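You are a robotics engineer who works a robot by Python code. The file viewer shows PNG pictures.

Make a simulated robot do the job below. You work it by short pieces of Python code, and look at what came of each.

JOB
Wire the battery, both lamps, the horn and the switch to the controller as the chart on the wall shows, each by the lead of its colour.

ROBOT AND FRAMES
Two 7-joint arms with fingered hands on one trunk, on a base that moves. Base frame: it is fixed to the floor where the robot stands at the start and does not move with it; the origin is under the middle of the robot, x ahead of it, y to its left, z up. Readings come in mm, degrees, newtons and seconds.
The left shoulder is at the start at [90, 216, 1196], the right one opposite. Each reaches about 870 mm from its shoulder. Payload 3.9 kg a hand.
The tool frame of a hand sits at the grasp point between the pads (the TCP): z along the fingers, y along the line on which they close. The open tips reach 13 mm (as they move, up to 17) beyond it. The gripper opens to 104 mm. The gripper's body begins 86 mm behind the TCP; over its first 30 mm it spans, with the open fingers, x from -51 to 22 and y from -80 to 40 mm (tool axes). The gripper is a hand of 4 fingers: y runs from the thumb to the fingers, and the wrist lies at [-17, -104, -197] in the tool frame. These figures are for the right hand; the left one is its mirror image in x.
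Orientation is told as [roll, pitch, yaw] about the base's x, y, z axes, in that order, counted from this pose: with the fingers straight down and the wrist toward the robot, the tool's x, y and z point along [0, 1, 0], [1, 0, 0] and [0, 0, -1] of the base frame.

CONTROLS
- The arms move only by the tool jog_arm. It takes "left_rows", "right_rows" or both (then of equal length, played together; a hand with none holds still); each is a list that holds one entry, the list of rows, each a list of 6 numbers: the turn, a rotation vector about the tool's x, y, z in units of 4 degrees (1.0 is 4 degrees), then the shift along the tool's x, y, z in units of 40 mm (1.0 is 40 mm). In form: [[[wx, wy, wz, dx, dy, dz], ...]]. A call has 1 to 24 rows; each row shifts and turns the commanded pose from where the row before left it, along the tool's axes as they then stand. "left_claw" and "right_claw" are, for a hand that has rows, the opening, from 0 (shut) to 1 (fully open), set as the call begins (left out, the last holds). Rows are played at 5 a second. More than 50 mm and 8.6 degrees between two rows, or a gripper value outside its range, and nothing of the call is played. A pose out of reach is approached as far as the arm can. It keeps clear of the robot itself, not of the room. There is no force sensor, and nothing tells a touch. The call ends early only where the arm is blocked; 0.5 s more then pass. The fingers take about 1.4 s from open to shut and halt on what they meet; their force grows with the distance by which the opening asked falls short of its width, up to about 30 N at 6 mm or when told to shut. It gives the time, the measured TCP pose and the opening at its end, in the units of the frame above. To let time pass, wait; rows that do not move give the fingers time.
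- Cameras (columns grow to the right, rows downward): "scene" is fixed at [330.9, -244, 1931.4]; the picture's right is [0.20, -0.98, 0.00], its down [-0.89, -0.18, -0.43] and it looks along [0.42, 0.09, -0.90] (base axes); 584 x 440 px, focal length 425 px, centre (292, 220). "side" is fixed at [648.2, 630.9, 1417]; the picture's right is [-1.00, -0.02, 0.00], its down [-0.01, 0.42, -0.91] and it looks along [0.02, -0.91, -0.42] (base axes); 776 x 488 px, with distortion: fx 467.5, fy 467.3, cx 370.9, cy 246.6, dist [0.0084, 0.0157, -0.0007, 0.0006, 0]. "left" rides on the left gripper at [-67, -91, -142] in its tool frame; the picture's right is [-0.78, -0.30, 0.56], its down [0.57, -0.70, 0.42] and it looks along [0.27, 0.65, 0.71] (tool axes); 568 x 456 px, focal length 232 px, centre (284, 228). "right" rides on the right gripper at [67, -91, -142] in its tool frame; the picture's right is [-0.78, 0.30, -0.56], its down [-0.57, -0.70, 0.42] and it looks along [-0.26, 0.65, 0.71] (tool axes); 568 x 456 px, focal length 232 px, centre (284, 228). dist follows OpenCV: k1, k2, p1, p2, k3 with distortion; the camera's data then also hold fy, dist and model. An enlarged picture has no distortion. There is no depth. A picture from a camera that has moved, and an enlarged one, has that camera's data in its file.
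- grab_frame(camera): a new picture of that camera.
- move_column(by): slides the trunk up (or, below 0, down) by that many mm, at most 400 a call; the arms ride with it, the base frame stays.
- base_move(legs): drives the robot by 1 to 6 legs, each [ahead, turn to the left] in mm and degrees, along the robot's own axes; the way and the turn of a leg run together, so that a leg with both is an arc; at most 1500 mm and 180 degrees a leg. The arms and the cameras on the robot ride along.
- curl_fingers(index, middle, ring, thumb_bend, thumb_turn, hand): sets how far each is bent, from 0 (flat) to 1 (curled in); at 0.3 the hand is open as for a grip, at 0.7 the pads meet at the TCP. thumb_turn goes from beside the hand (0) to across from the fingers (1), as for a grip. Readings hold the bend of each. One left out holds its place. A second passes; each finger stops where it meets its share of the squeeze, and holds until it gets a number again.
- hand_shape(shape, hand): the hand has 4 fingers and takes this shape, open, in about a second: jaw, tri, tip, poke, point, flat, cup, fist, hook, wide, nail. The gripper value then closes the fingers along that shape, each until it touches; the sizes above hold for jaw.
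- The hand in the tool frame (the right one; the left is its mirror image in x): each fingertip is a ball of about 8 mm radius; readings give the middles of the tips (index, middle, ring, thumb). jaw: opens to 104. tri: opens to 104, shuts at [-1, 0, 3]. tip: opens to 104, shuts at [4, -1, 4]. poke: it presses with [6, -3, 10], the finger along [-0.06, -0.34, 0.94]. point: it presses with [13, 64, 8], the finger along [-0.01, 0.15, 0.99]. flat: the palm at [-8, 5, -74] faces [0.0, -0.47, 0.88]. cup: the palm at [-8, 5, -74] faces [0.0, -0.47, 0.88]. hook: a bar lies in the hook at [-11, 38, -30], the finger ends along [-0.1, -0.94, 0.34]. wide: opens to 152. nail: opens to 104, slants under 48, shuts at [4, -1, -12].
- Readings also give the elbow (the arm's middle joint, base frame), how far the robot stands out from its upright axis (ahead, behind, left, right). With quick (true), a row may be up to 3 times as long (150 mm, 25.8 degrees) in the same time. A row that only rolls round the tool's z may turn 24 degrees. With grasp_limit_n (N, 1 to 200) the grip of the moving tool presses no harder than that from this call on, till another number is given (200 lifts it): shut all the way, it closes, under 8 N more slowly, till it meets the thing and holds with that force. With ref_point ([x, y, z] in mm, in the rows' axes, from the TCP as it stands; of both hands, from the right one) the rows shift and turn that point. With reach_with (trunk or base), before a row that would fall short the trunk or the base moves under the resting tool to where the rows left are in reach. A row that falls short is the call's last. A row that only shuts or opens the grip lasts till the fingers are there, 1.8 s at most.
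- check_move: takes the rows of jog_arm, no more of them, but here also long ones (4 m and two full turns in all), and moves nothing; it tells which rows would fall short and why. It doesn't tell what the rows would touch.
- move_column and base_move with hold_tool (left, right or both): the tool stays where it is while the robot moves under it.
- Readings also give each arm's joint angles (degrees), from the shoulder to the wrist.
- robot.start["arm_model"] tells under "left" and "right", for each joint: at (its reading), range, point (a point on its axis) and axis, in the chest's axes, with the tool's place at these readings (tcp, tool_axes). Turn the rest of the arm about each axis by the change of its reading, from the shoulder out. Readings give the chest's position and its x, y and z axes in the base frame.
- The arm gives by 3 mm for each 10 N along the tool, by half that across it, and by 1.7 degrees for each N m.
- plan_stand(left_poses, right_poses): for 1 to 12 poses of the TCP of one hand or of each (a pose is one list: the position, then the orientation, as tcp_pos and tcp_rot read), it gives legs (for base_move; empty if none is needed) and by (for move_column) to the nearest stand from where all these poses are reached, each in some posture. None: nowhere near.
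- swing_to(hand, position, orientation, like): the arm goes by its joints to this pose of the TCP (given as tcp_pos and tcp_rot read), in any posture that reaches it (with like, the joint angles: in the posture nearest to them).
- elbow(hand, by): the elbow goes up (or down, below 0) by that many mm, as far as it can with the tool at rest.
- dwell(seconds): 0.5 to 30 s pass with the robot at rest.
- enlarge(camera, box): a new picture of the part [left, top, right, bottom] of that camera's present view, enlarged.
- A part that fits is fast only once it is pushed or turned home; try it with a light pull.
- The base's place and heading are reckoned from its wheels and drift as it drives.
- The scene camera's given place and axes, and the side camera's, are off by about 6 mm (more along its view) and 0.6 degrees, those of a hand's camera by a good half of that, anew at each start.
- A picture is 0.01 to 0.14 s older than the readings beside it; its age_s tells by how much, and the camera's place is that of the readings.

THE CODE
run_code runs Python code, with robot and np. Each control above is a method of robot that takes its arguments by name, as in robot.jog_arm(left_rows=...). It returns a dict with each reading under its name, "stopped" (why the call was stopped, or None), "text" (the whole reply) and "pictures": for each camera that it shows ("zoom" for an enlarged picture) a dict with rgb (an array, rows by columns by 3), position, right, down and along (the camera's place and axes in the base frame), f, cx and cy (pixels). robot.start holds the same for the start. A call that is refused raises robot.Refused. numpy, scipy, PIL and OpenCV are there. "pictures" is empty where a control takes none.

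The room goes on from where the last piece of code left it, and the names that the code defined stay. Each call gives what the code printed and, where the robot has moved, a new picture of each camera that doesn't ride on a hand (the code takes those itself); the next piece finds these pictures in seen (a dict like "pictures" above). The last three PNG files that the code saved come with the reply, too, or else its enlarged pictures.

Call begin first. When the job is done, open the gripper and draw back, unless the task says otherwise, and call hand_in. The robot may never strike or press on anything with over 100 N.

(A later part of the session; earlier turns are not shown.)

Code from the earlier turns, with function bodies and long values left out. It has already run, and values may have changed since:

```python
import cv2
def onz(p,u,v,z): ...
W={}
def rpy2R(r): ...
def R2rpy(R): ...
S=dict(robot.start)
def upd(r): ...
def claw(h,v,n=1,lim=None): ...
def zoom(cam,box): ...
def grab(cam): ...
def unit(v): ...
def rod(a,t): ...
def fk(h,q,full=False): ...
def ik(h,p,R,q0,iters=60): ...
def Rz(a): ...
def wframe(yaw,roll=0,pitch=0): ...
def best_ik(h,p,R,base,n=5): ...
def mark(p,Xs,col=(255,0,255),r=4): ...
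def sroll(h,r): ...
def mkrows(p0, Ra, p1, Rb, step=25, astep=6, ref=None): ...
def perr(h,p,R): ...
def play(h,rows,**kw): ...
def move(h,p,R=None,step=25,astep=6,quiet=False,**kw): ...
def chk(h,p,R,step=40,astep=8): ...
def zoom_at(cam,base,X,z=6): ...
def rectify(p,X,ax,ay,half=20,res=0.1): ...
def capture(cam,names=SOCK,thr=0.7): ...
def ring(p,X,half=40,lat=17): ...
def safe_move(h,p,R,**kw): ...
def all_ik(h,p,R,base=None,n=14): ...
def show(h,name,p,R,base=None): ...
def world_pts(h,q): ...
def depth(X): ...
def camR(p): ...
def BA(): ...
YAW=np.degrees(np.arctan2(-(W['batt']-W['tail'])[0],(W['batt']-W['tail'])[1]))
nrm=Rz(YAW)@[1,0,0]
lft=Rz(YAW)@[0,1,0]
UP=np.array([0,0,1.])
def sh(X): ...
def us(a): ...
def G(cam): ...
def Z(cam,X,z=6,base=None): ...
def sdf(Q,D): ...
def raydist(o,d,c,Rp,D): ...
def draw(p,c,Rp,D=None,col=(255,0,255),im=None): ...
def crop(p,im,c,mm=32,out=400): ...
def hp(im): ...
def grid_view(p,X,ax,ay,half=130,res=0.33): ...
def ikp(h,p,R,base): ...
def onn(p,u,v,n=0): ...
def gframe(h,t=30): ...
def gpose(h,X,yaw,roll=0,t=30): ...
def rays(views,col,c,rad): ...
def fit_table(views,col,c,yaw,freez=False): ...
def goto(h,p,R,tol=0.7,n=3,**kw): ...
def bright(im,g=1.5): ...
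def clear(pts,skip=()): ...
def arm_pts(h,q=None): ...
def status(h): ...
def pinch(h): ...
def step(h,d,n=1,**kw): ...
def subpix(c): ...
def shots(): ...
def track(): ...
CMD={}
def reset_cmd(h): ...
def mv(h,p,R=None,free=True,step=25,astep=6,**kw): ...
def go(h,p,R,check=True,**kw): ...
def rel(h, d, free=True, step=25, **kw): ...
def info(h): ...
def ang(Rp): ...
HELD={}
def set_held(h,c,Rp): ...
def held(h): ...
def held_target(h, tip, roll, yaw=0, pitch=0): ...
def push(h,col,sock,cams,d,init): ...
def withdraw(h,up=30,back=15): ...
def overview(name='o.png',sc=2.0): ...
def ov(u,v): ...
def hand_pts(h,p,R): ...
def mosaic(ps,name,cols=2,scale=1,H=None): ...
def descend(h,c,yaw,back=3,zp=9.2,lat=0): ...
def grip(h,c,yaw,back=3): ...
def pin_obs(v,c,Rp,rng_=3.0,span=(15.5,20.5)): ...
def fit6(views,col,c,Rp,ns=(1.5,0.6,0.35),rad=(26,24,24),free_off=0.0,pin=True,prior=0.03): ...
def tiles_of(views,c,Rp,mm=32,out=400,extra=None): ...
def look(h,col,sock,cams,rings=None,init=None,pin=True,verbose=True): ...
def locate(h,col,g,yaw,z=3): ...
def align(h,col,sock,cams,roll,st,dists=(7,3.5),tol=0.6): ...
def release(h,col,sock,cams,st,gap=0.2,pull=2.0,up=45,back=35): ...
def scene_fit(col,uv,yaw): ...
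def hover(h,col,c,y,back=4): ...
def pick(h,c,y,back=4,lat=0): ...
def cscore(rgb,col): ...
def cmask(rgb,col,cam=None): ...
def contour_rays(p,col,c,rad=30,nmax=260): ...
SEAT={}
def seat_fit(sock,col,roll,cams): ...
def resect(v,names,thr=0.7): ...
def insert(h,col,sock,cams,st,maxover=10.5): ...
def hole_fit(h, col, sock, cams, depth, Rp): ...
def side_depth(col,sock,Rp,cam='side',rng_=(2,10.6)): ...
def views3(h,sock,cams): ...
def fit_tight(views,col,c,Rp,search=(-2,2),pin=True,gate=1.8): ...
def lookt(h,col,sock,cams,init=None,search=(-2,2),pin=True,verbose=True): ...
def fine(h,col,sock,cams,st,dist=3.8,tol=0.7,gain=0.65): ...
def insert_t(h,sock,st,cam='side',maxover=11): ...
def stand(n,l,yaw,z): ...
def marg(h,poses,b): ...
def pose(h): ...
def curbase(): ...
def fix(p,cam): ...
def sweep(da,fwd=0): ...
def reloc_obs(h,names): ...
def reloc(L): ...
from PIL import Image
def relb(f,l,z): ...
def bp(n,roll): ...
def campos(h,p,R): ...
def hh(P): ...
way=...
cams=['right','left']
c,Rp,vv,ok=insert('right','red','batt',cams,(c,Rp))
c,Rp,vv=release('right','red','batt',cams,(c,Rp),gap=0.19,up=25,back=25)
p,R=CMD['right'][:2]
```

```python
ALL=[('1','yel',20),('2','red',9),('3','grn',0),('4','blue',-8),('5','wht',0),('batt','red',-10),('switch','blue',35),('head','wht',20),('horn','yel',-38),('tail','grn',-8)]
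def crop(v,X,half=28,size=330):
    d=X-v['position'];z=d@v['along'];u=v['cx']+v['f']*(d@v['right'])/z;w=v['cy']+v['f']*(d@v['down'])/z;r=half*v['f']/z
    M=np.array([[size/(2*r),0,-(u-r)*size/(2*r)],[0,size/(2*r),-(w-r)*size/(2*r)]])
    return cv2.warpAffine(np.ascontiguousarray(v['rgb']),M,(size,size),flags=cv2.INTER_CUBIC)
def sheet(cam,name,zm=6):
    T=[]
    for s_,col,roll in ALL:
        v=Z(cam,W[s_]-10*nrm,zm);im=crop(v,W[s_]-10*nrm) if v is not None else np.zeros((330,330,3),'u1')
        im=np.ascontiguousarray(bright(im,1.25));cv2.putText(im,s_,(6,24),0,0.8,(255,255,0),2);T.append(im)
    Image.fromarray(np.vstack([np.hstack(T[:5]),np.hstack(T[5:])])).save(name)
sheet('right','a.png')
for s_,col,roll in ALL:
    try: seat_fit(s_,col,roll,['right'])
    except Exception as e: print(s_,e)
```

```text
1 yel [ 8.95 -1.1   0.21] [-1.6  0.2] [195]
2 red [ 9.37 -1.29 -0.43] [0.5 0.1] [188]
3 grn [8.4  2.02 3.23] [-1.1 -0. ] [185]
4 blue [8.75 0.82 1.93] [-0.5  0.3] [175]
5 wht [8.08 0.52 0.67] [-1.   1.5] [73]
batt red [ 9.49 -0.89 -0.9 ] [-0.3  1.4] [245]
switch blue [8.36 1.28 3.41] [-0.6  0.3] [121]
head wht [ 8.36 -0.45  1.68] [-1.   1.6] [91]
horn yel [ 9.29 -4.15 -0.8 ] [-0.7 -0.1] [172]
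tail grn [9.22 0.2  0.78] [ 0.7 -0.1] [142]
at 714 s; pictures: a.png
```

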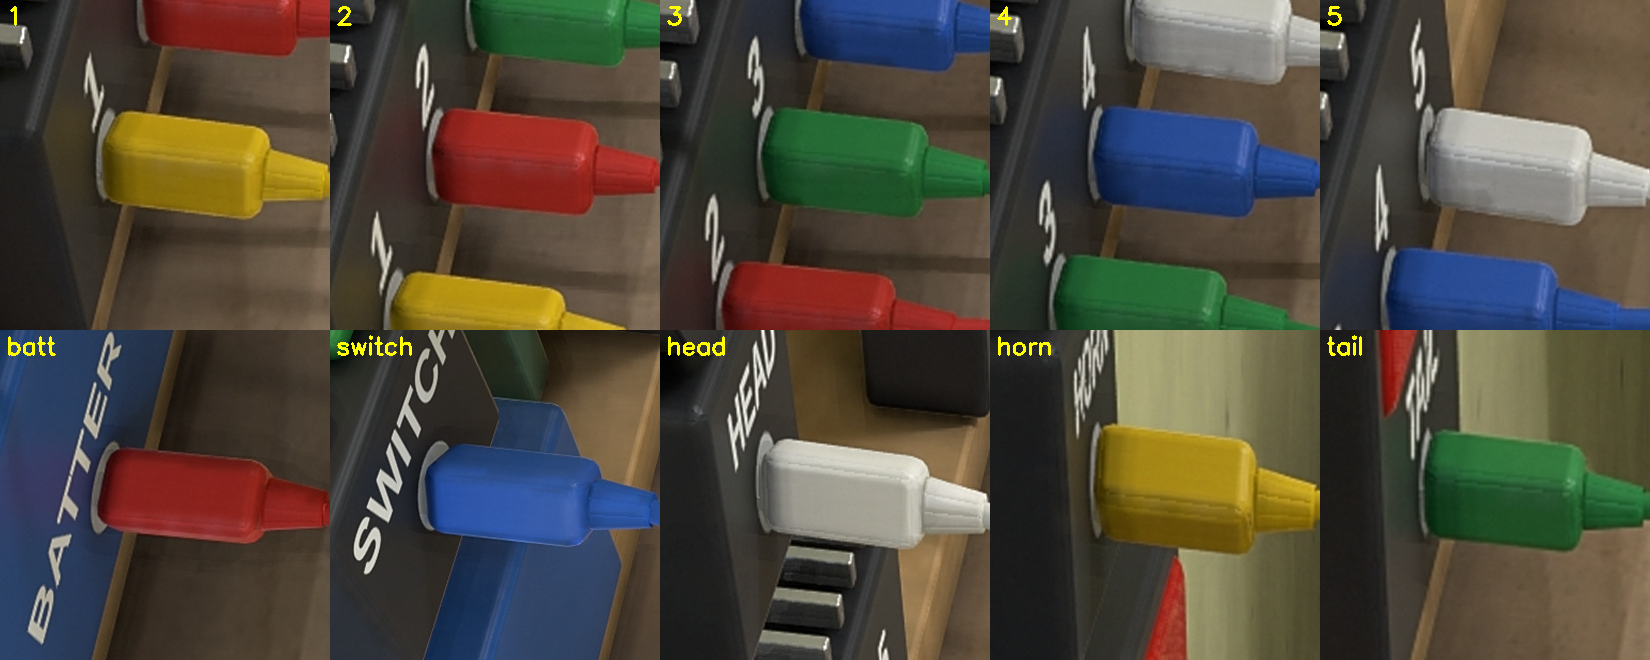

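```python
P=gpose('right',us([-70,110,1090]),YAW,5);print(marg('right',[P],curbase()),clear(hand_pts('right',*P)));print(chk('right',*P))
q=ikp('right',*P,curbase())
if q: print(clear(arm_pts('right',q[0])),sh(world_pts('right',q[0])['elbow']))
def rect(v,zc,lr,nr=(8,-45),sc=12):
    g1=np.arange(lr[0],lr[1],-1/sc);g2=np.arange(nr[0],nr[1],-1/sc);A,B=np.meshgrid(g1,g2)
    Pn=np.r_[W['3'][:2],zc]+A[...,None]*lft+B[...,None]*nrm-v['position'];z=Pn@v['along']
    U=v['cx']+v['f']*(Pn@v['right'])/z;V=v['cy']+v['f']*(Pn@v['down'])/z
    im=np.ascontiguousarray(bright(cv2.remap(v['rgb'],(U-0.5).astype('f4'),(V-0.5).astype('f4'),cv2.INTER_CUBIC),1.2))
    for n_ in(0,-26.5): y=int((nr[0]-n_)*sc);im[y,::6]=(255,0,255)
    return im
print({k:sh(W[k]).round(1) for k in W})
v=Z('right',W['4']-12*nrm,6);Image.fromarray(rect(v,W['4'][2],(60,-95),sc=10)).save('a.png')
```

```text
[8] (93.7, 'pip', 'lamp')
every row is in reach
right fingertips at the last pose, as now bent (base frame): [[752.0, -115.0, 1087.0], [721.0, -86.0, 1126.0], [703.0, -75.0, 1124.0], [760.0, -79.0, 1091.0]]
(102.8, 'fore', 'wall') [ -69.76 -104.67 1383.66]
{'1': array([ -0. ,  72.1, 901.8]), '2': array([ -0.1,  36. , 901.9]), '3': array([  0. ,   0. , 901.8]), '4': array([  0. , -36. , 901.9]), '5': array([  0. , -72. , 901.9]), 'head': array([   0. ,    0.1, 1004.9]), 'switch': array([  -0. ,  220.3, 1004.7]), 'batt': array([ -0.1, 250.2, 901.7]), 'horn': array([   0.1, -220. , 1005. ]), 'tail': array([  -0.1, -270. ,  902.3]), 'blueL': array([-44.3, 222.3, 871.2]), 'yelL': array([-85.5, 211.6, 871.5]), 'redL': array([-138.8,  302.2,  874.7]), 'grnL': array([-183.6,  300.5,  874.4]), 'whtL': array([-214.6,  223.4,  874.6]), 'blueR': array([ -50.5, -288.5,  867.7]), 'yelR': array([ -89.6, -299.8,  868.1]),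 'redR': array([-144. , -209.1,  869.4]), 'grnR': array([-186.6, -210.9,  868.6]), 'whtR': array([-221.4, -286.3,  869.5])}
at 714 s; pictures: scene, side, a.png
```

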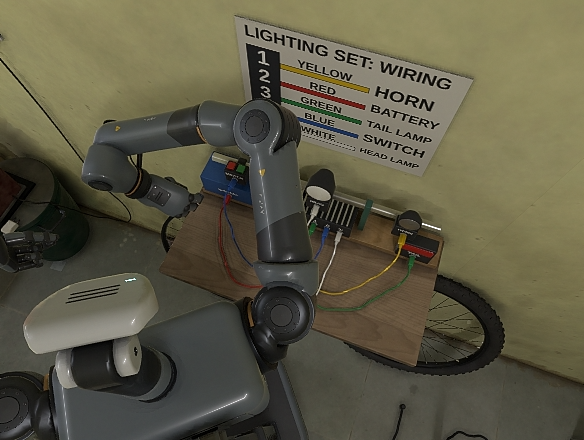

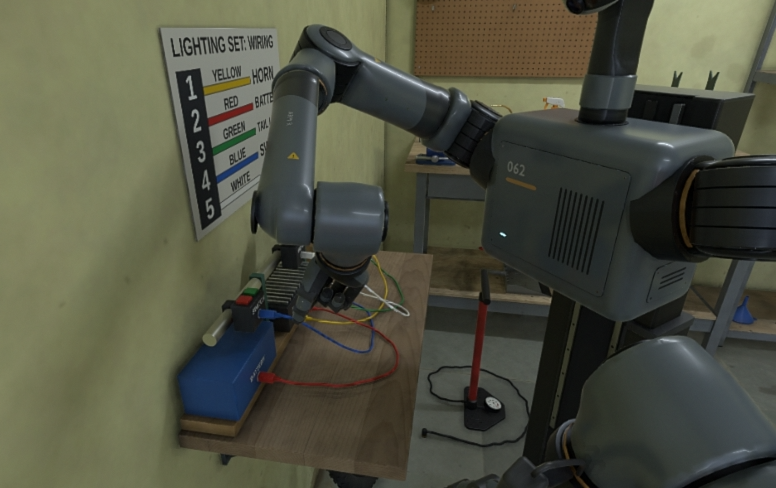

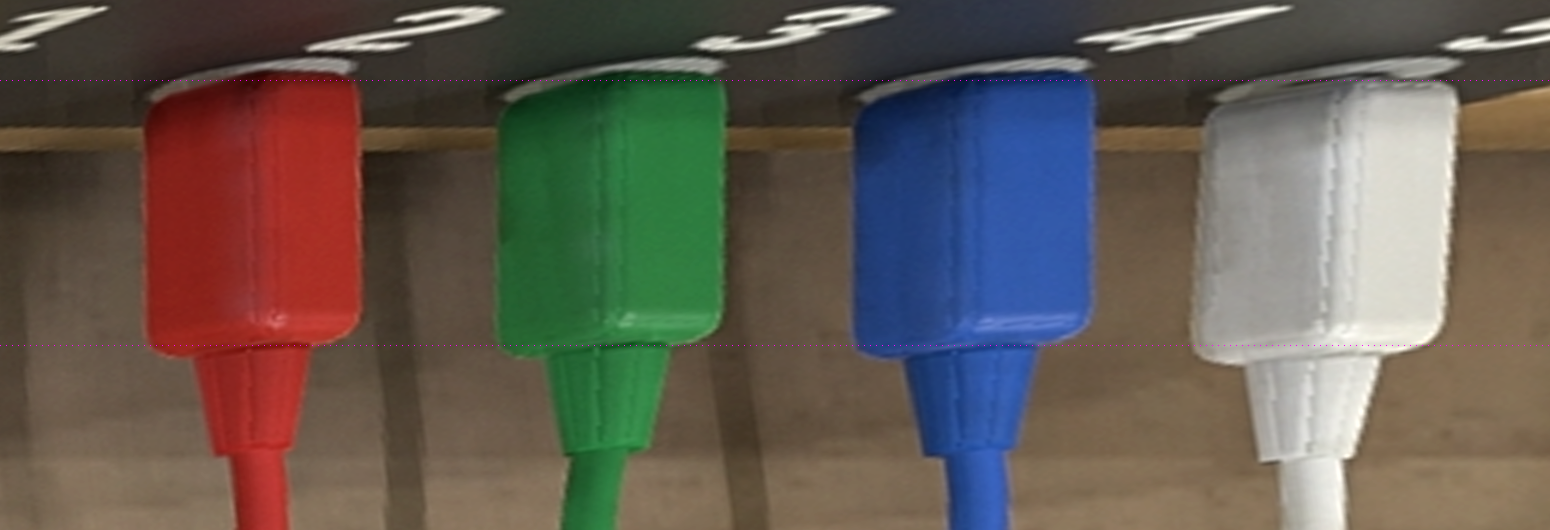

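```python
go('right',*gpose('right',us([-75,130,1085]),YAW,0),step=20,astep=4);info('right');status('right')
def rsheet(cam,name,names,zm=6,sc=10):
    T=[]
    for s_ in names:
        v=Z(cam,W[s_]-14*nrm,zm);l0=sh(W[s_])[1]
        im=rect(v,W[s_][2],(l0+19,l0-19),sc=sc);cv2.putText(im,s_,(6,500),0,0.9,(255,255,0),2);T.append(im)
    Image.fromarray(np.hstack(T)).save(name)
rsheet('right','a.png',['2','3','4','5'])
rsheet('right','b.png',['head','horn','tail','1'])
```

```text
right pinch [ -74.16  128.86 1082.98] cmd-meas [-0.4  0.6  1. ] q [ 117   70 -112  121  -75  107   38] arm (98.0, 'fore', 'wall') gap 20.8 [7.7, 16.8, 3.8] [0.3, -18.7, 3.4]
right elbow [ -66.  -68. 1390.] arm clear (98.0, 'fore', 'wall') hand clear (105.8, 'pip', 'lamp')
at 716 s; pictures: scene, side, a.png, b.png
```

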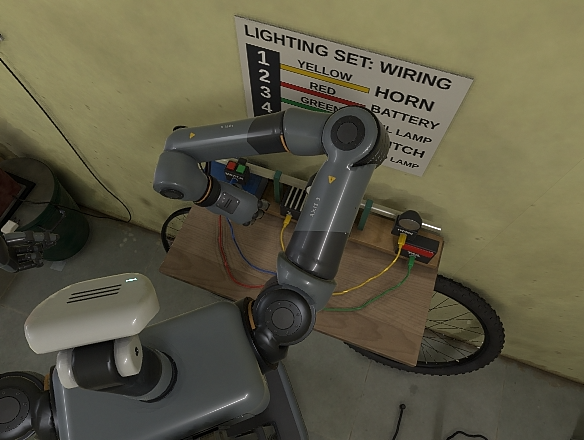

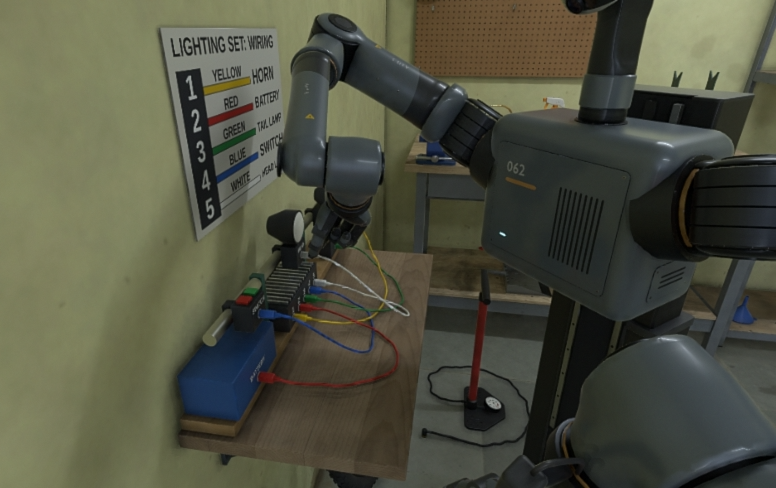

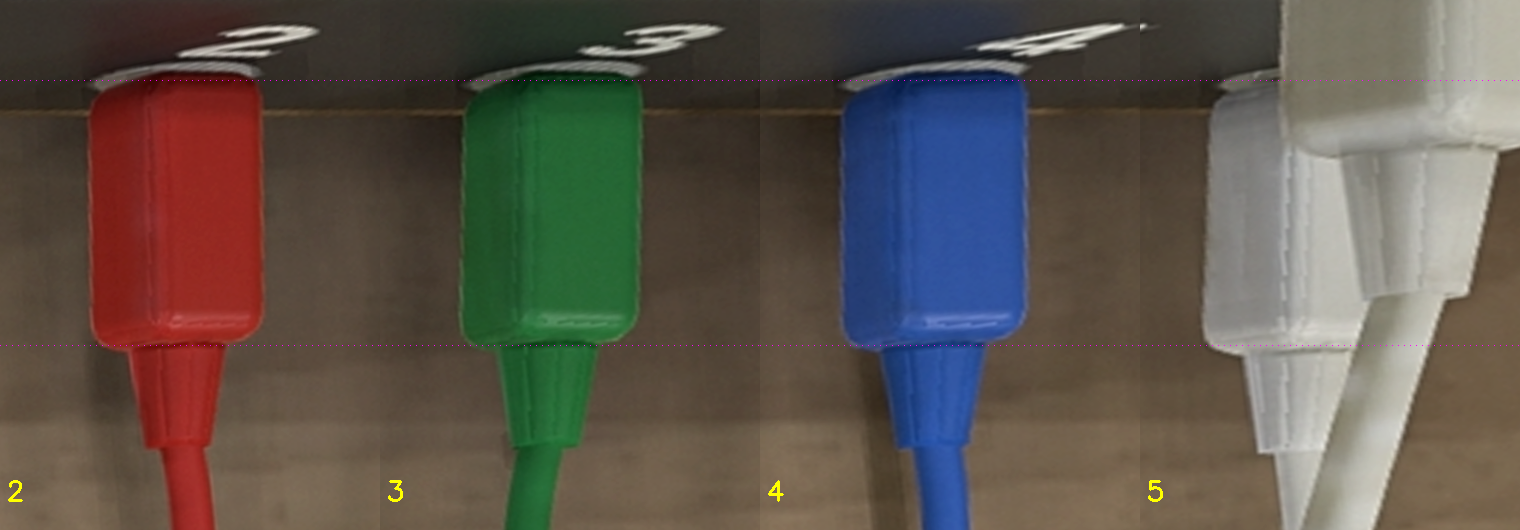

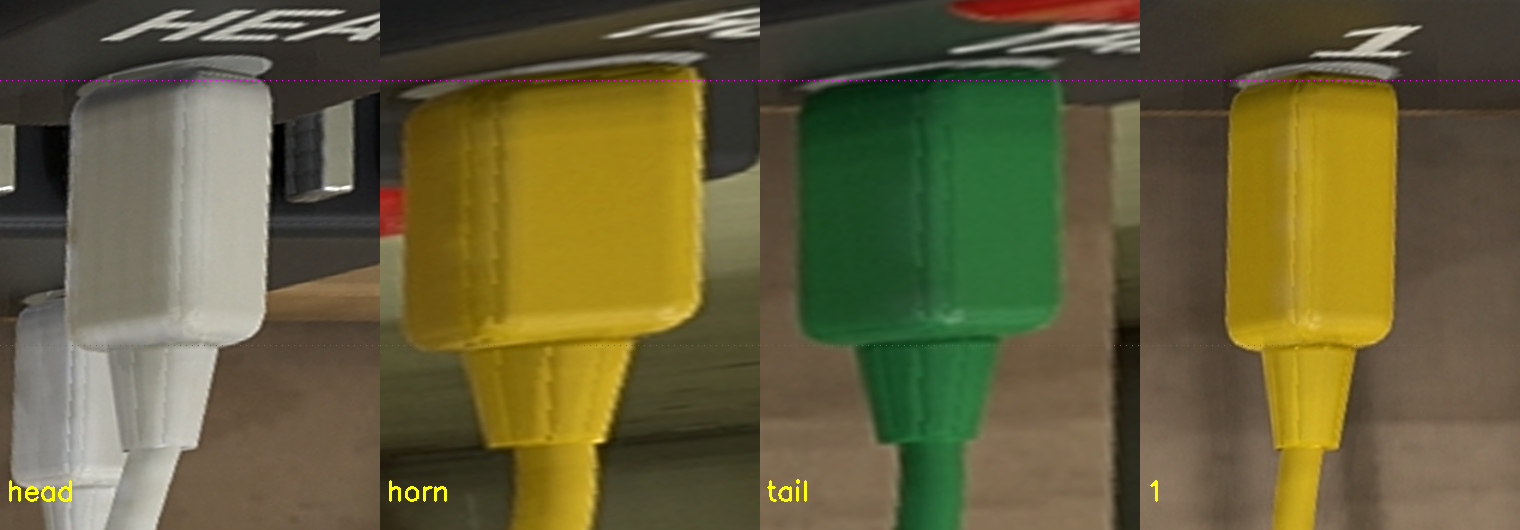

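```python
cg_,Gf=gframe('left');print(HELD['left'][0], cg_+Gf@[4,0,2.8])
HELD['left']=(cg_+Gf@[4,0,2.8],Gf@np.diag([1,-1,-1.]))
for roll in(0,5,8,12):
    P5=held_target('left',W['5']+16*nrm,roll);print(roll,clear(hand_pts('left',*P5)))
P5=held_target('left',W['5']+16*nrm,6);print([(n,sh(X).round(0)) for n,X,r in hand_pts('left',*P5)])
P5a=(P5[0]-60*nrm+90*UP,P5[1]);P5b=(P5[0]-90*nrm+200*UP,P5[1])
obs=[gpose('right',us([-120,170,1060]),YAW,5),gpose('right',us([-140,-400,965]),YAW,72)]
for yaw in(5,-5,-15,-25,-35):
    for n_,l_ in((-602,2),(-560,-10)):
        print(yaw,n_,marg('left',[P5,P5a,P5b],stand(n_,l_,yaw,1223)),marg('right',obs,stand(n_,l_,yaw,1223)))
```

```text
[-5.04 -3.18  8.94] [-5.95 -1.5   7.92]
0 (22.3, 'cam', 'horn')
5 (22.9, 'thumb', 'ctrl')
8 (23.5, 'thumb', 'ctrl')
12 (24.2, 'pip', 'ctrl')
[('cam', array([  -8., -134., 1088.])), ('brk', array([ -37., -132., 1083.])), ('cuff', array([ -89., -136., 1045.])), ('wrist', array([-103., -164., 1090.])), ('palm', array([-71., -67., 995.])), ('palm', array([-94., -76., 983.])), ('palm', array([ -78., -102., 1011.])), ('mcp', array([-56., -38., 979.])), ('pip', array([-34., -36., 937.])), ('ringk', array([-69., -60., 915.])), ('thumb', array([ -29., -103.,  958.]))]
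5 -602 [16, 23, 19] [16, 27]
5 -560 [23, 25, 20] [17, 20]
-5 -602 [26, 24, 19] [13, 42]
-5 -560 [27, 25, 20] [12, 33]
-15 -602 [26, 23, 18] [-1, 54]
-15 -560 [26, 24, 18] [0, 45]
-25 -602 [26, 21, 15] [-1, 52]
-25 -560 [26, 22, 15] [-1, 53]
-35 -602 [25, 19, 11] [-1, 47]
-35 -560 [24, 19, 11] [-1, 51]
at 716 s; pictures: none, as the robot has not moved
```

```python
p,R=CMD['right'][:2]
go('right',p+70*UP-50*nrm,R,step=20)
b=curbase()
go('right',*gpose('right',relb(380,-250,1180),b[2]-5,15),step=25);info('right');status('right')
go('left',*gpose('left',relb(385,330,1170),b[2]-15,-20),step=25);info('left');status('left')
print(sweep(0,-100))
r=upd(robot.base_move(legs=[[-100,0]]))
for h in('left','right'): reset_cmd(h)
b=curbase();print(sh(np.array([b[0],b[1],0])), b[2]-YAW, sweep(-47))
```

```text
right pinch [ -73.04  124.53 1181.04] cmd-meas [-1.1 -0.9 -0.7] q [ 135  103 -107  136  -82  105   -6] arm (153.6, 'fore', 'wall') gap 20.8 [7.7, 16.8, 3.8] [0.3, -18.7, 3.4]
right elbow [-124. -224. 1367.] arm clear (153.6, 'fore', 'wall') hand clear (122.6, 'pip', 'lamp')
left pinch [-451.17  567.68 1171.06] cmd-meas [ 1.  -0.3 -0.5] q [116 132 -92 135 -87  94 -52] arm (539.8, 'fore', 'table') gap 20.8 [-7.7, 16.8, 4.4] [0.0, -18.8, 3.3]
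left elbow [-839.  441. 1286.] arm clear (539.8, 'fore', 'table') hand clear (445.7, 'ringk', 'table')
(146.1, 'tip', 'lamp')
[-602.89   -0.07    0.  ] 40.69401890615809 (142.6, 'tip', 'lamp')
at 723 s; pictures: scene, side
```

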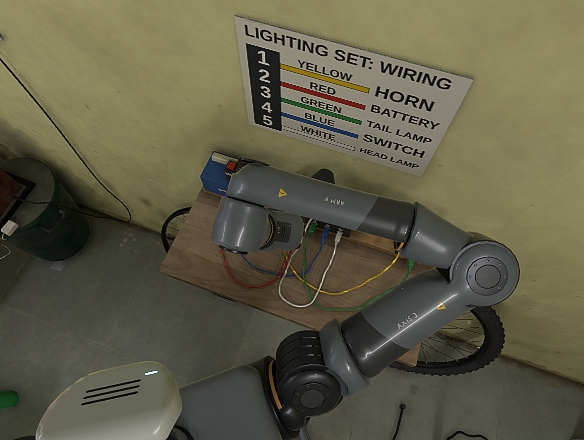

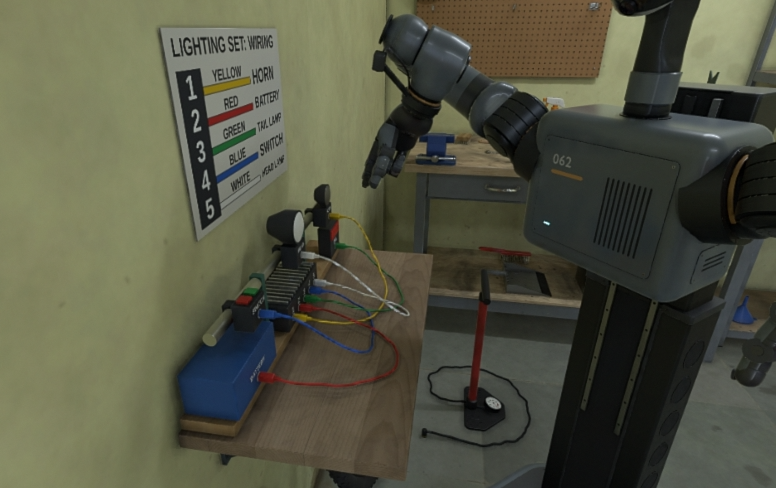

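```python
r=upd(robot.base_move(legs=[[0,-51]]))
for h in('left','right'): reset_cmd(h)
b=curbase();print(sh(np.array([b[0],b[1],0])), b[2]-YAW);info('left');info('right')
rsheet('scene','a.png',['2','3','4','5']);rsheet('side','b.png',['2','3','4','5'])
for s_,col,roll in ALL:
    try: seat_fit(s_,col,roll,['side','scene'])
    except Exception as e: print(s_,e)
```

```text
[-603.69    0.52    0.  ] -10.113360032880417
left pinch [-167.63  258.46 1170.55] cmd-meas [0. 0. 0.] q [116 132 -92 135 -87  94 -52] arm (315.4, 'fore', 'wall') gap 20.8 [-7.7, 16.8, 4.4] [0.0, -18.8, 3.3]
right pinch [-274.26 -315.76 1180.94] cmd-meas [0. 0. 0.] q [ 135  103 -106  136  -82  106   -6] arm (390.0, 'fore', 'wall') gap 20.8 [7.7, 16.8, 3.8] [0.3, -18.7, 3.4]
1 yel [ 9.2  -0.56  0.75] [-1.3  1.6] [189, 170]
2 red [9.5  0.22 0.29] [1.  0.7] [248, 173]
3 grn [9.36 0.18 0.62] [-1.2  0.2] [246, 176]
4 blue [9.53 0.41 0.71] [0.8 1.4] [127, 176]
5 wht [7.98 0.06 0.45] [-0.1  3.1] [216, 153]
batt red [9.34 0.05 0.03] [0.  1.1] [264, 114]
switch blue [9.51 0.86 0.81] [2.  0.3] [135, 61]
head wht [10.99 -0.08  0.83] [-0.5  2.7] [169, 95]
horn yel [9.38 0.25 0.17] [1.1 0.8] [205, 202]
tail grn [ 9.83  0.17 -0.26] [ 0.5 -0.4] [121, 183]
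at 726 s; pictures: scene, side, a.png, b.png
```

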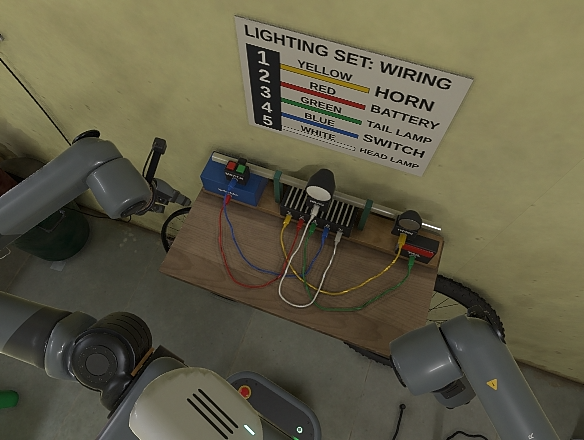

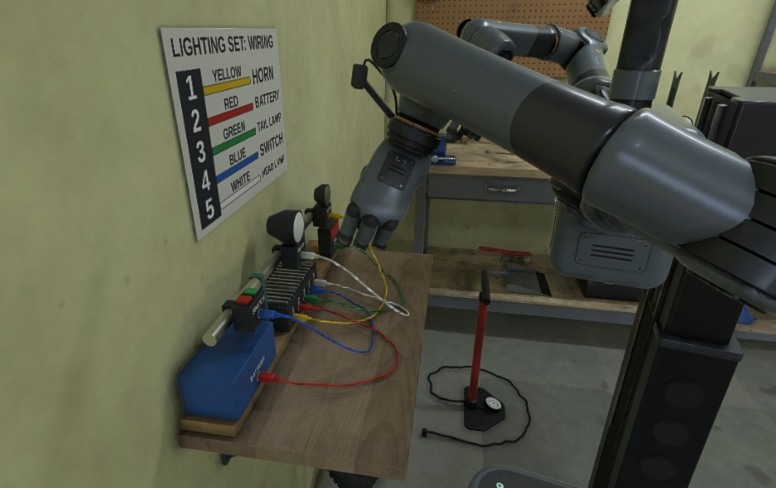

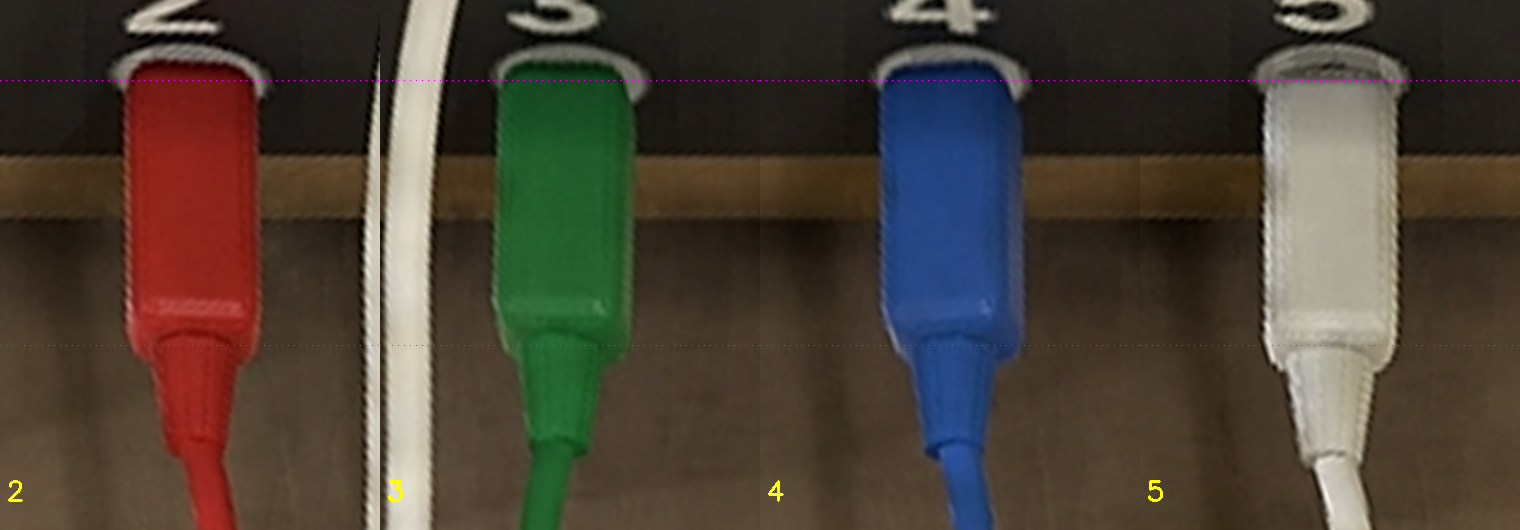

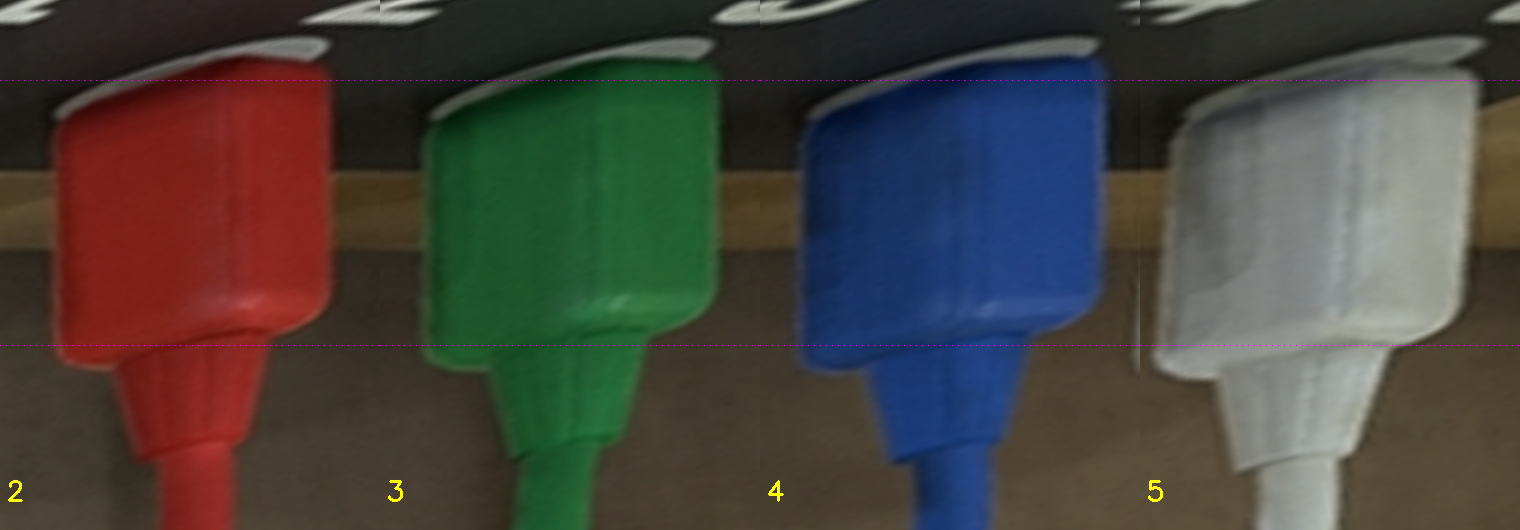

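```python
go('right',*gpose('right',us([-260,-450,1150]),YAW+5,30),step=25);info('right')
go('left',*gpose('left',us([-150,60,1150]),YAW,-10),step=25)
go('left',*gpose('left',us([-120,-60,1070]),YAW,-6),step=20);info('left');status('left')
L=reloc_obs('left',['1','2','3','4','horn']);print([x[-1] for x in L])
tl=[]
for o,d,c,Rp,v,s_ in L: tl+=tiles_of([v],c,Rp,35)
mosaic(tl,'m.png',3)
Image.fromarray(robot.grab_frame(camera='left')['pictures']['left']['rgb']).save('a.png')
```

```text
right pinch [-260.06 -449.13 1148.55] cmd-meas [ 0.  -0.3  0.5] q [ 131  134 -114  121  -88   92  -64] arm (399.2, 'fore', 'wall') gap 20.8 [7.7, 16.8, 3.8] [0.3, -18.7, 3.4]
left pinch [-120.07  -59.44 1070.47] cmd-meas [ 0.  -0.2 -0.2] q [113  34 -98  93 -82 102  22] arm (220.7, 'fore', 'horn') gap 20.8 [-7.7, 16.8, 4.4] [0.0, -18.8, 3.3]
left elbow [-213.  163. 1367.] arm clear (220.7, 'fore', 'horn') hand clear (134.1, 'pip', 'lamp')
['1', '2', '3', '4']
Traceback (most recent call last):
  File "code129", line 6, in <module>
    for o,d,c,Rp,v,s_ in L: tl+=tiles_of([v],c,Rp,35)
                                ~~~~~~~~^^^^^^^^^^^^^
  File "code46", line 71, in tiles_of
    T_.append(crop(v,im,c+Rp@[4,0,0],mm,out))
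              ~~~~^^^^^^^^^^^^^^^^^^^^^^^^^^
TypeError: crop() takes from 2 to 4 positional arguments but 5 were given
at 732 s; pictures: scene, side, 2513_zoom.png, 2514_zoom.png, 2515_zoom.png
```

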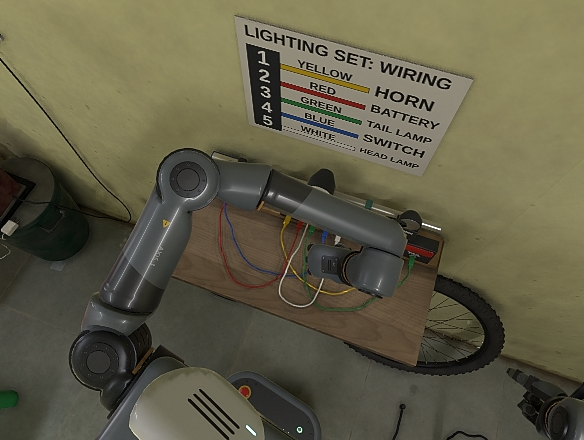

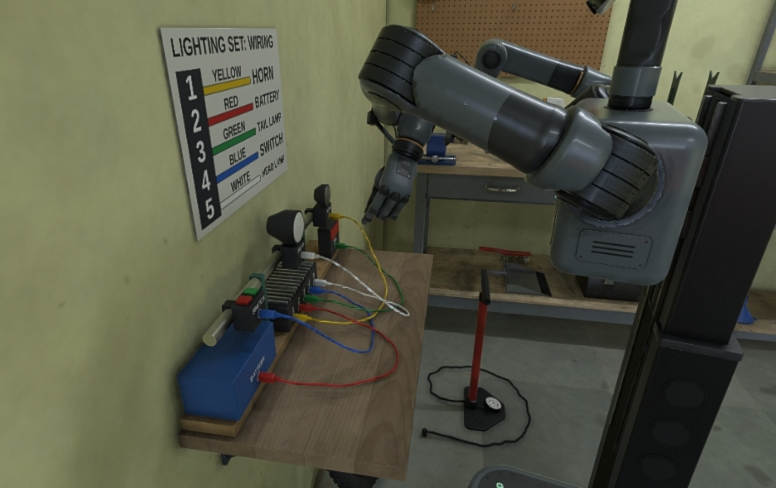

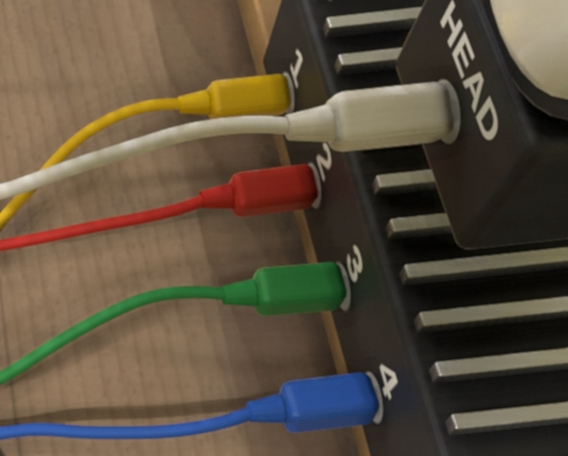

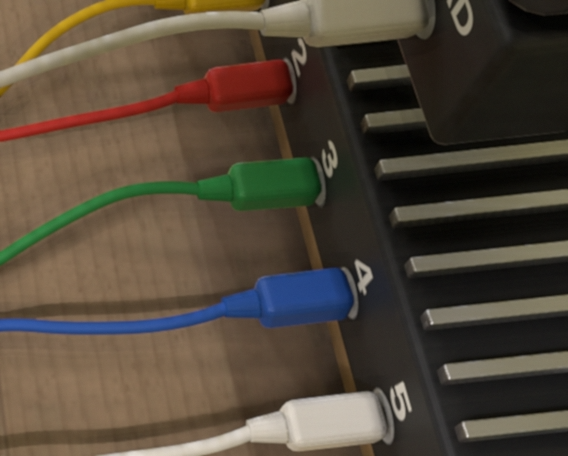

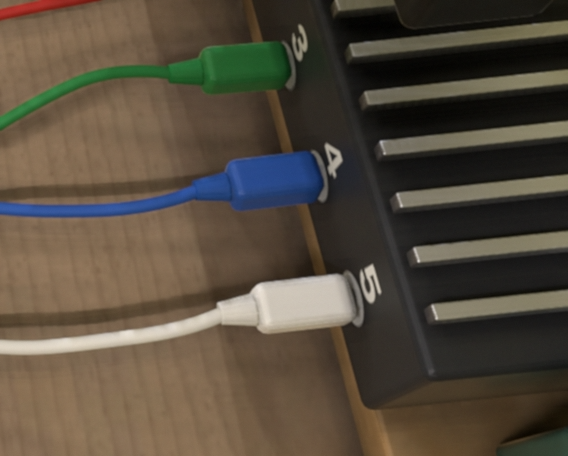

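```python
crop2=crop
def crop(v,im,X,mm,out):
    d=X-v['position'];z=d@v['along'];u=v['cx']+v['f']*(d@v['right'])/z;w=v['cy']+v['f']*(d@v['down'])/z;r=mm*v['f']/z
    k=im.shape[1]/v['rgb'].shape[1];u*=k;w*=k;r*=k
    M=np.array([[out/(2*r),0,-(u-r)*out/(2*r)],[0,out/(2*r),-(w-r)*out/(2*r)]])
    return cv2.warpAffine(np.ascontiguousarray(im),M,(out,out),flags=cv2.INTER_LINEAR)
import types
new={'rect','sheet','rsheet','hh','campos','relb','bp','P','pr','w','v','q','L','ALL','obs','way','Pf','P5','TL','TR','poses','b','t','tl','c','Rp','vv','p','R','r','e','z','f','yaw','roll','tip','old','cams','ok','Xg','Gf','cg_','o','d','h','dm','pl','cp','ca','X_','n_','l_','s_','col','vs','c1','y1','c2','y2','cb','yb','fn'}
import dis
def gl(code):
    s={i.argval for i in dis.get_instructions(code) if i.opname=='LOAD_GLOBAL'}
    for k in code.co_consts:
        if isinstance(k,types.CodeType): s|=gl(k)
    return s
for k_,fn_ in list(globals().items()):
    if isinstance(fn_,types.FunctionType) and fn_.__globals__ is globals():
        u_=gl(fn_.__code__)&new
        if u_: print(k_,u_)
reloc(L)
L=reloc_obs('left',['1','2','3','4'])
tl=[]
for o,d,c,Rp,v,s_ in L: tl+=tiles_of([v],c,Rp,35)
mosaic(tl,'m.png',4)
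```

```text
hh {'pr'}
sheet {'ALL'}
rsheet {'rect'}
odometry correction [ -1.68 -14.46  -1.23] [('1', 0.3), ('2', 0.2), ('3', 0.1), ('4', 0.1)]
at 732 s; pictures: m.png
```

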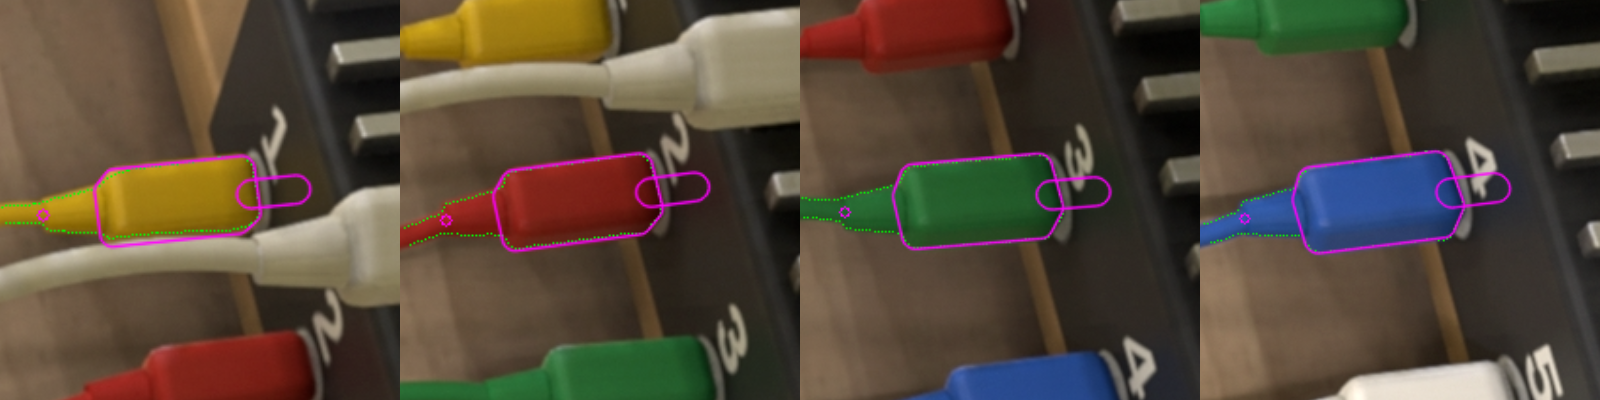

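```python
def fore_pts(h,q):
    b=curbase();B=Rz(b[2]);o=np.array([b[0],b[1],b[3]]);p,R,pts,axs=fk(h,q,True)
    wr=B@pts[5]+o;el=B@pts[3]+o;a=B@axs[5]
    if a@nrm<0: a=-a
    return wr,el,a
for roll in(0,6,10,14):
    P5=held_target('left',W['5']+16*nrm,roll);q=ik('left',Rz(curbase()[2]).T@(P5[0]-np.array([*curbase()[:2],curbase()[3]])),Rz(curbase()[2]).T@P5[1],S['left_joint angles'],45)[0]
    wr,el,a=fore_pts('left',q)
    pts=[('end',wr+68*a,42),('plate',wr+100*a,27)]+[('fa',wr+68*a+(el-wr-68*a)*t*0.8,42) for t in np.linspace(0,0.7,8)]
    print(roll,np.round(q),sh(wr).round(),sh(el).round(),np.round([a@nrm,a@lft,a[2]],2),clear(pts),sh(wr+113*a).round())
SEAT['tail']=('grn',W['tail']-13.55*nrm,Rz(YAW)@rod(np.array([1.,0,0]),np.radians(-8)))
go('right',*gpose('right',us([-200,-450,1020]),YAW,60),step=25)
go('right',*gpose('right',us([-150,-420,950]),YAW,72),step=20);info('right');status('right')
Image.fromarray(robot.grab_frame(camera='right')['pictures']['right']['rgb']).save('a.png')
```

```text
0 [  96.   15. -110.   59.  -93.   92.    8.] [-102. -184. 1079.] [-198.   94. 1254.] [0.89 0.16 0.42] (7.4, 'end', 'horn') [  -1. -166. 1126.]
6 [  95.   21. -107.   65.  -93.   88.   11.] [-102. -165. 1090.] [-191.  118. 1260.] [0.91 0.17 0.38] (20.3, 'fa', 'horn') [   1. -146. 1133.]
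10 [  95.   24. -106.   68.  -94.   85.   12.] [-102. -152. 1096.] [-188.  135. 1263.] [0.92 0.17 0.36] (31.2, 'end', 'horn') [   1. -132. 1137.]
14 [  94.   27. -104.   72.  -95.   83.   13.] [-102. -138. 1101.] [-185.  152. 1264.] [0.92 0.18 0.34] (43.3, 'fa', 'horn') [   2. -117. 1139.]
right pinch [-152.89 -418.81  950.48] cmd-meas [ 1.5 -0.6 -0.3] q [  85   95 -125   93  -23   48  -98] arm (272.2, 'fore', 'table') gap 20.8 [7.7, 16.8, 3.8] [0.3, -18.7, 3.4]
right elbow [-528. -516. 1300.] arm clear (272.2, 'fore', 'table') hand clear (109.8, 'ringk', 'table')
at 735 s; pictures: scene, side, a.png
```

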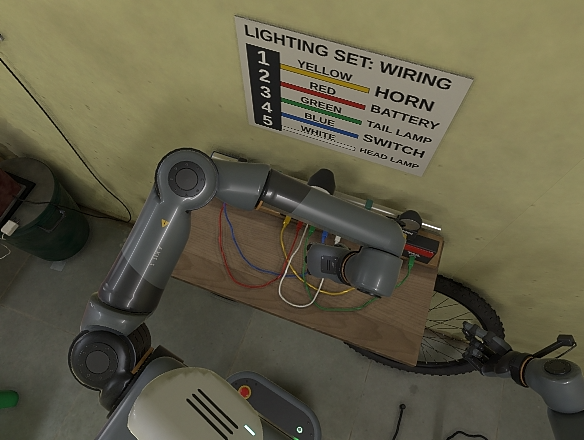

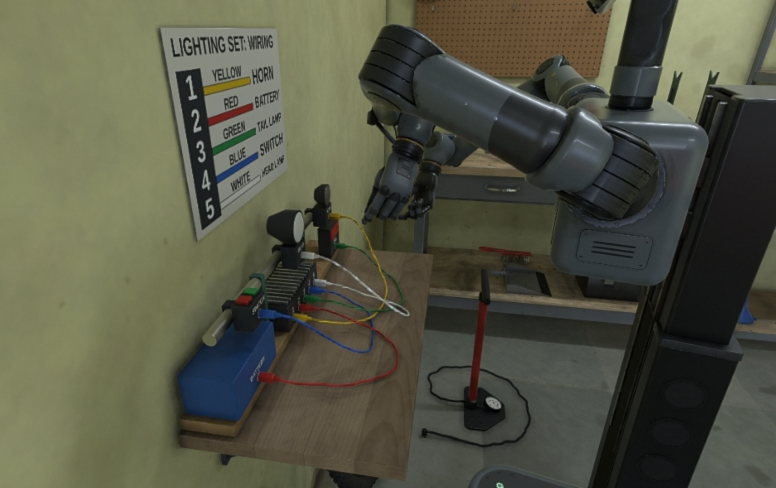

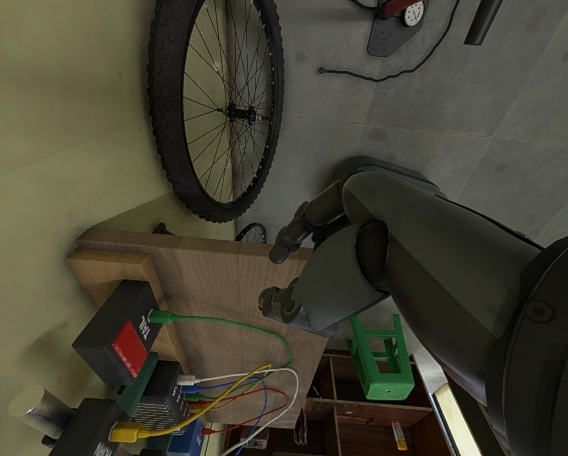

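```python
Lall=L+reloc_obs('right',['tail','horn','4'])
claw('left',0.17,2)
PG=held_target('left',W['5']+8.7*nrm,5)
Fd=(PG[1]@gframe('left')[1])[:,2]
go('left',PG[0]-90*Fd-40*nrm,PG[1],step=15,astep=4);info('left')
Lall+=reloc_obs('left',['2','3','4'])
go('left',PG[0]-35*Fd-15*nrm,PG[1],step=10,astep=4);info('left')
Lall+=reloc_obs('left',['2','3','4'])
reloc(Lall);info('left')
c5=W['5']-14.3*nrm
vv=[Z('left',c5,3),Z('right',c5,6),Z('side',c5,6)]
mosaic(tiles_of(vv,c5,Rz(YAW),60,500),'m.png',3)
print('target pinch',sh(PG[0]+PG[1]@gframe('left')[0]))
```

```text
left pinch [-58.76 -68.18 991.68] cmd-meas [0.2 1.6 1. ] q [ 105   29 -103   81  -88   96   17] arm (127.9, 'fore', 'horn') gap 16.6 [-7.7, 15.3, 4.5] [-0.3, -16.9, 2.6]
left pinch [-32.25 -67.94 941.88] cmd-meas [-0.6 -0.4 -1.3] q [ 100   24 -106   72  -92   92   14] arm (82.5, 'fore', 'horn') gap 16.6 [-7.7, 15.3, 4.5] [-0.3, -16.9, 2.6]
odometry correction [-0.24 -0.14 -0.05] [('1', 0.5), ('2', 0.2), ('3', 0.3), ('4', 0.2), ('tail', 0.2), ('horn', 0.1), ('4', 0.7), ('2', 0.2), ('3', 0.2), ('4', 0.2), ('2', 0.6), ('3', 0.5), ('4', 0.6)]
left pinch [-32.52 -68.1  941.88] cmd-meas [0. 0. 0.] q [ 100   24 -106   72  -92   92   14] arm (82.8, 'fore', 'horn') gap 16.6 [-7.7, 15.3, 4.5] [-0.3, -16.9, 2.6]
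target pinch [-18.27 -71.74 904.72]
at 740 s; pictures: scene, side, m.png
```

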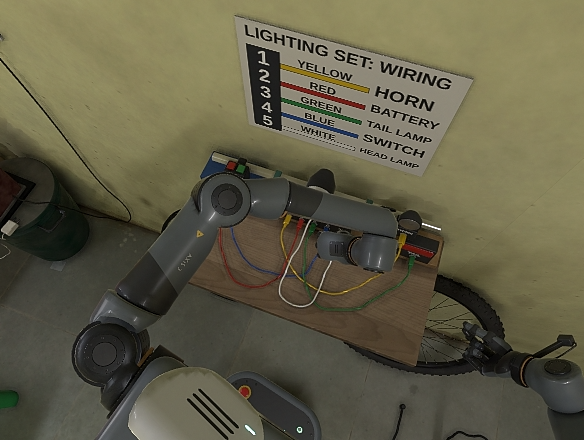

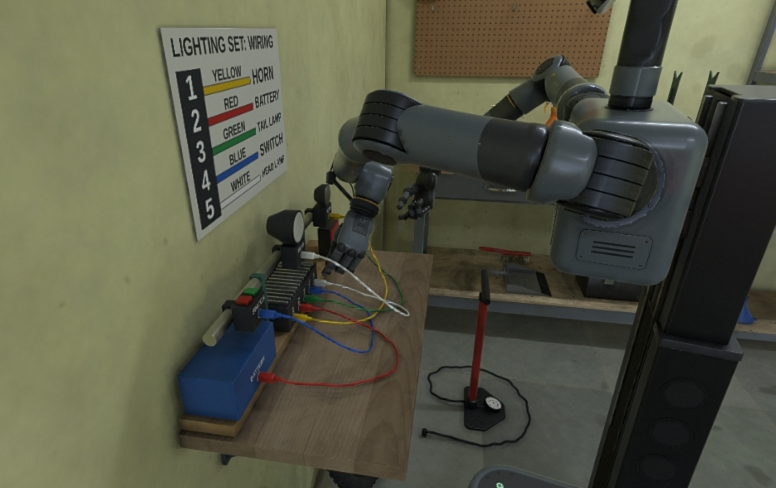

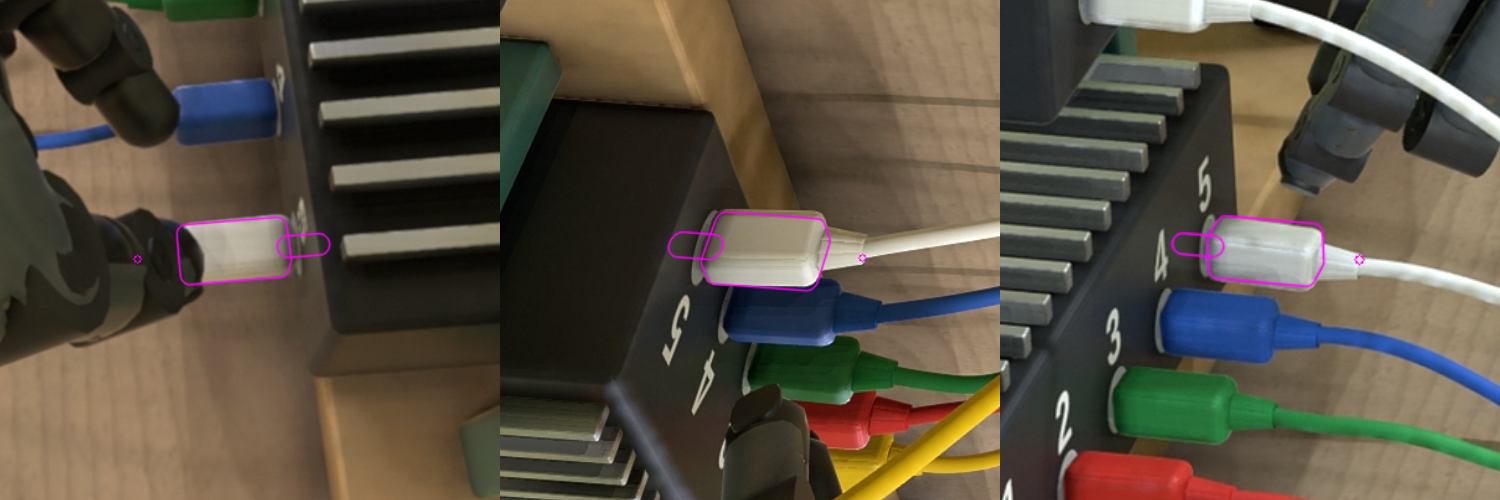

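```python
for dz,dn in((24,6),(17,1),(12,0)):
    mv('left',PG[0]-dz*Fd-dn*nrm,PG[1],step=6);info('left')
vv=[Z('left',c5,3),Z('right',c5,6),Z('side',c5,6)]
mosaic(tiles_of(vv,c5,Rz(YAW),45,500),'m.png',3)
```

```text
left pinch [-22.27 -70.85 929.27] cmd-meas [-0.8  0.5 -0.3] q [  98   22 -106   69  -92   91   12] arm (71.3, 'fore', 'horn') gap 16.6 [-7.7, 15.3, 4.5] [-0.3, -16.9, 2.6]
left pinch [-19.59 -69.79 918.67] cmd-meas [ 0.2 -0.3  1.8] q [  97   22 -107   67  -93   90   12] arm (66.2, 'fore', 'horn') gap 16.6 [-7.7, 15.3, 4.5] [-0.3, -16.9, 2.6]
left pinch [-17.37 -68.99 916.68] cmd-meas [-0.6 -1.2 -0. ] q [  97   21 -107   67  -93   90   12] arm (64.9, 'fore', 'horn') gap 16.6 [-7.7, 15.3, 4.5] [-0.3, -16.9, 2.6]
at 742 s; pictures: scene, side, m.png
```

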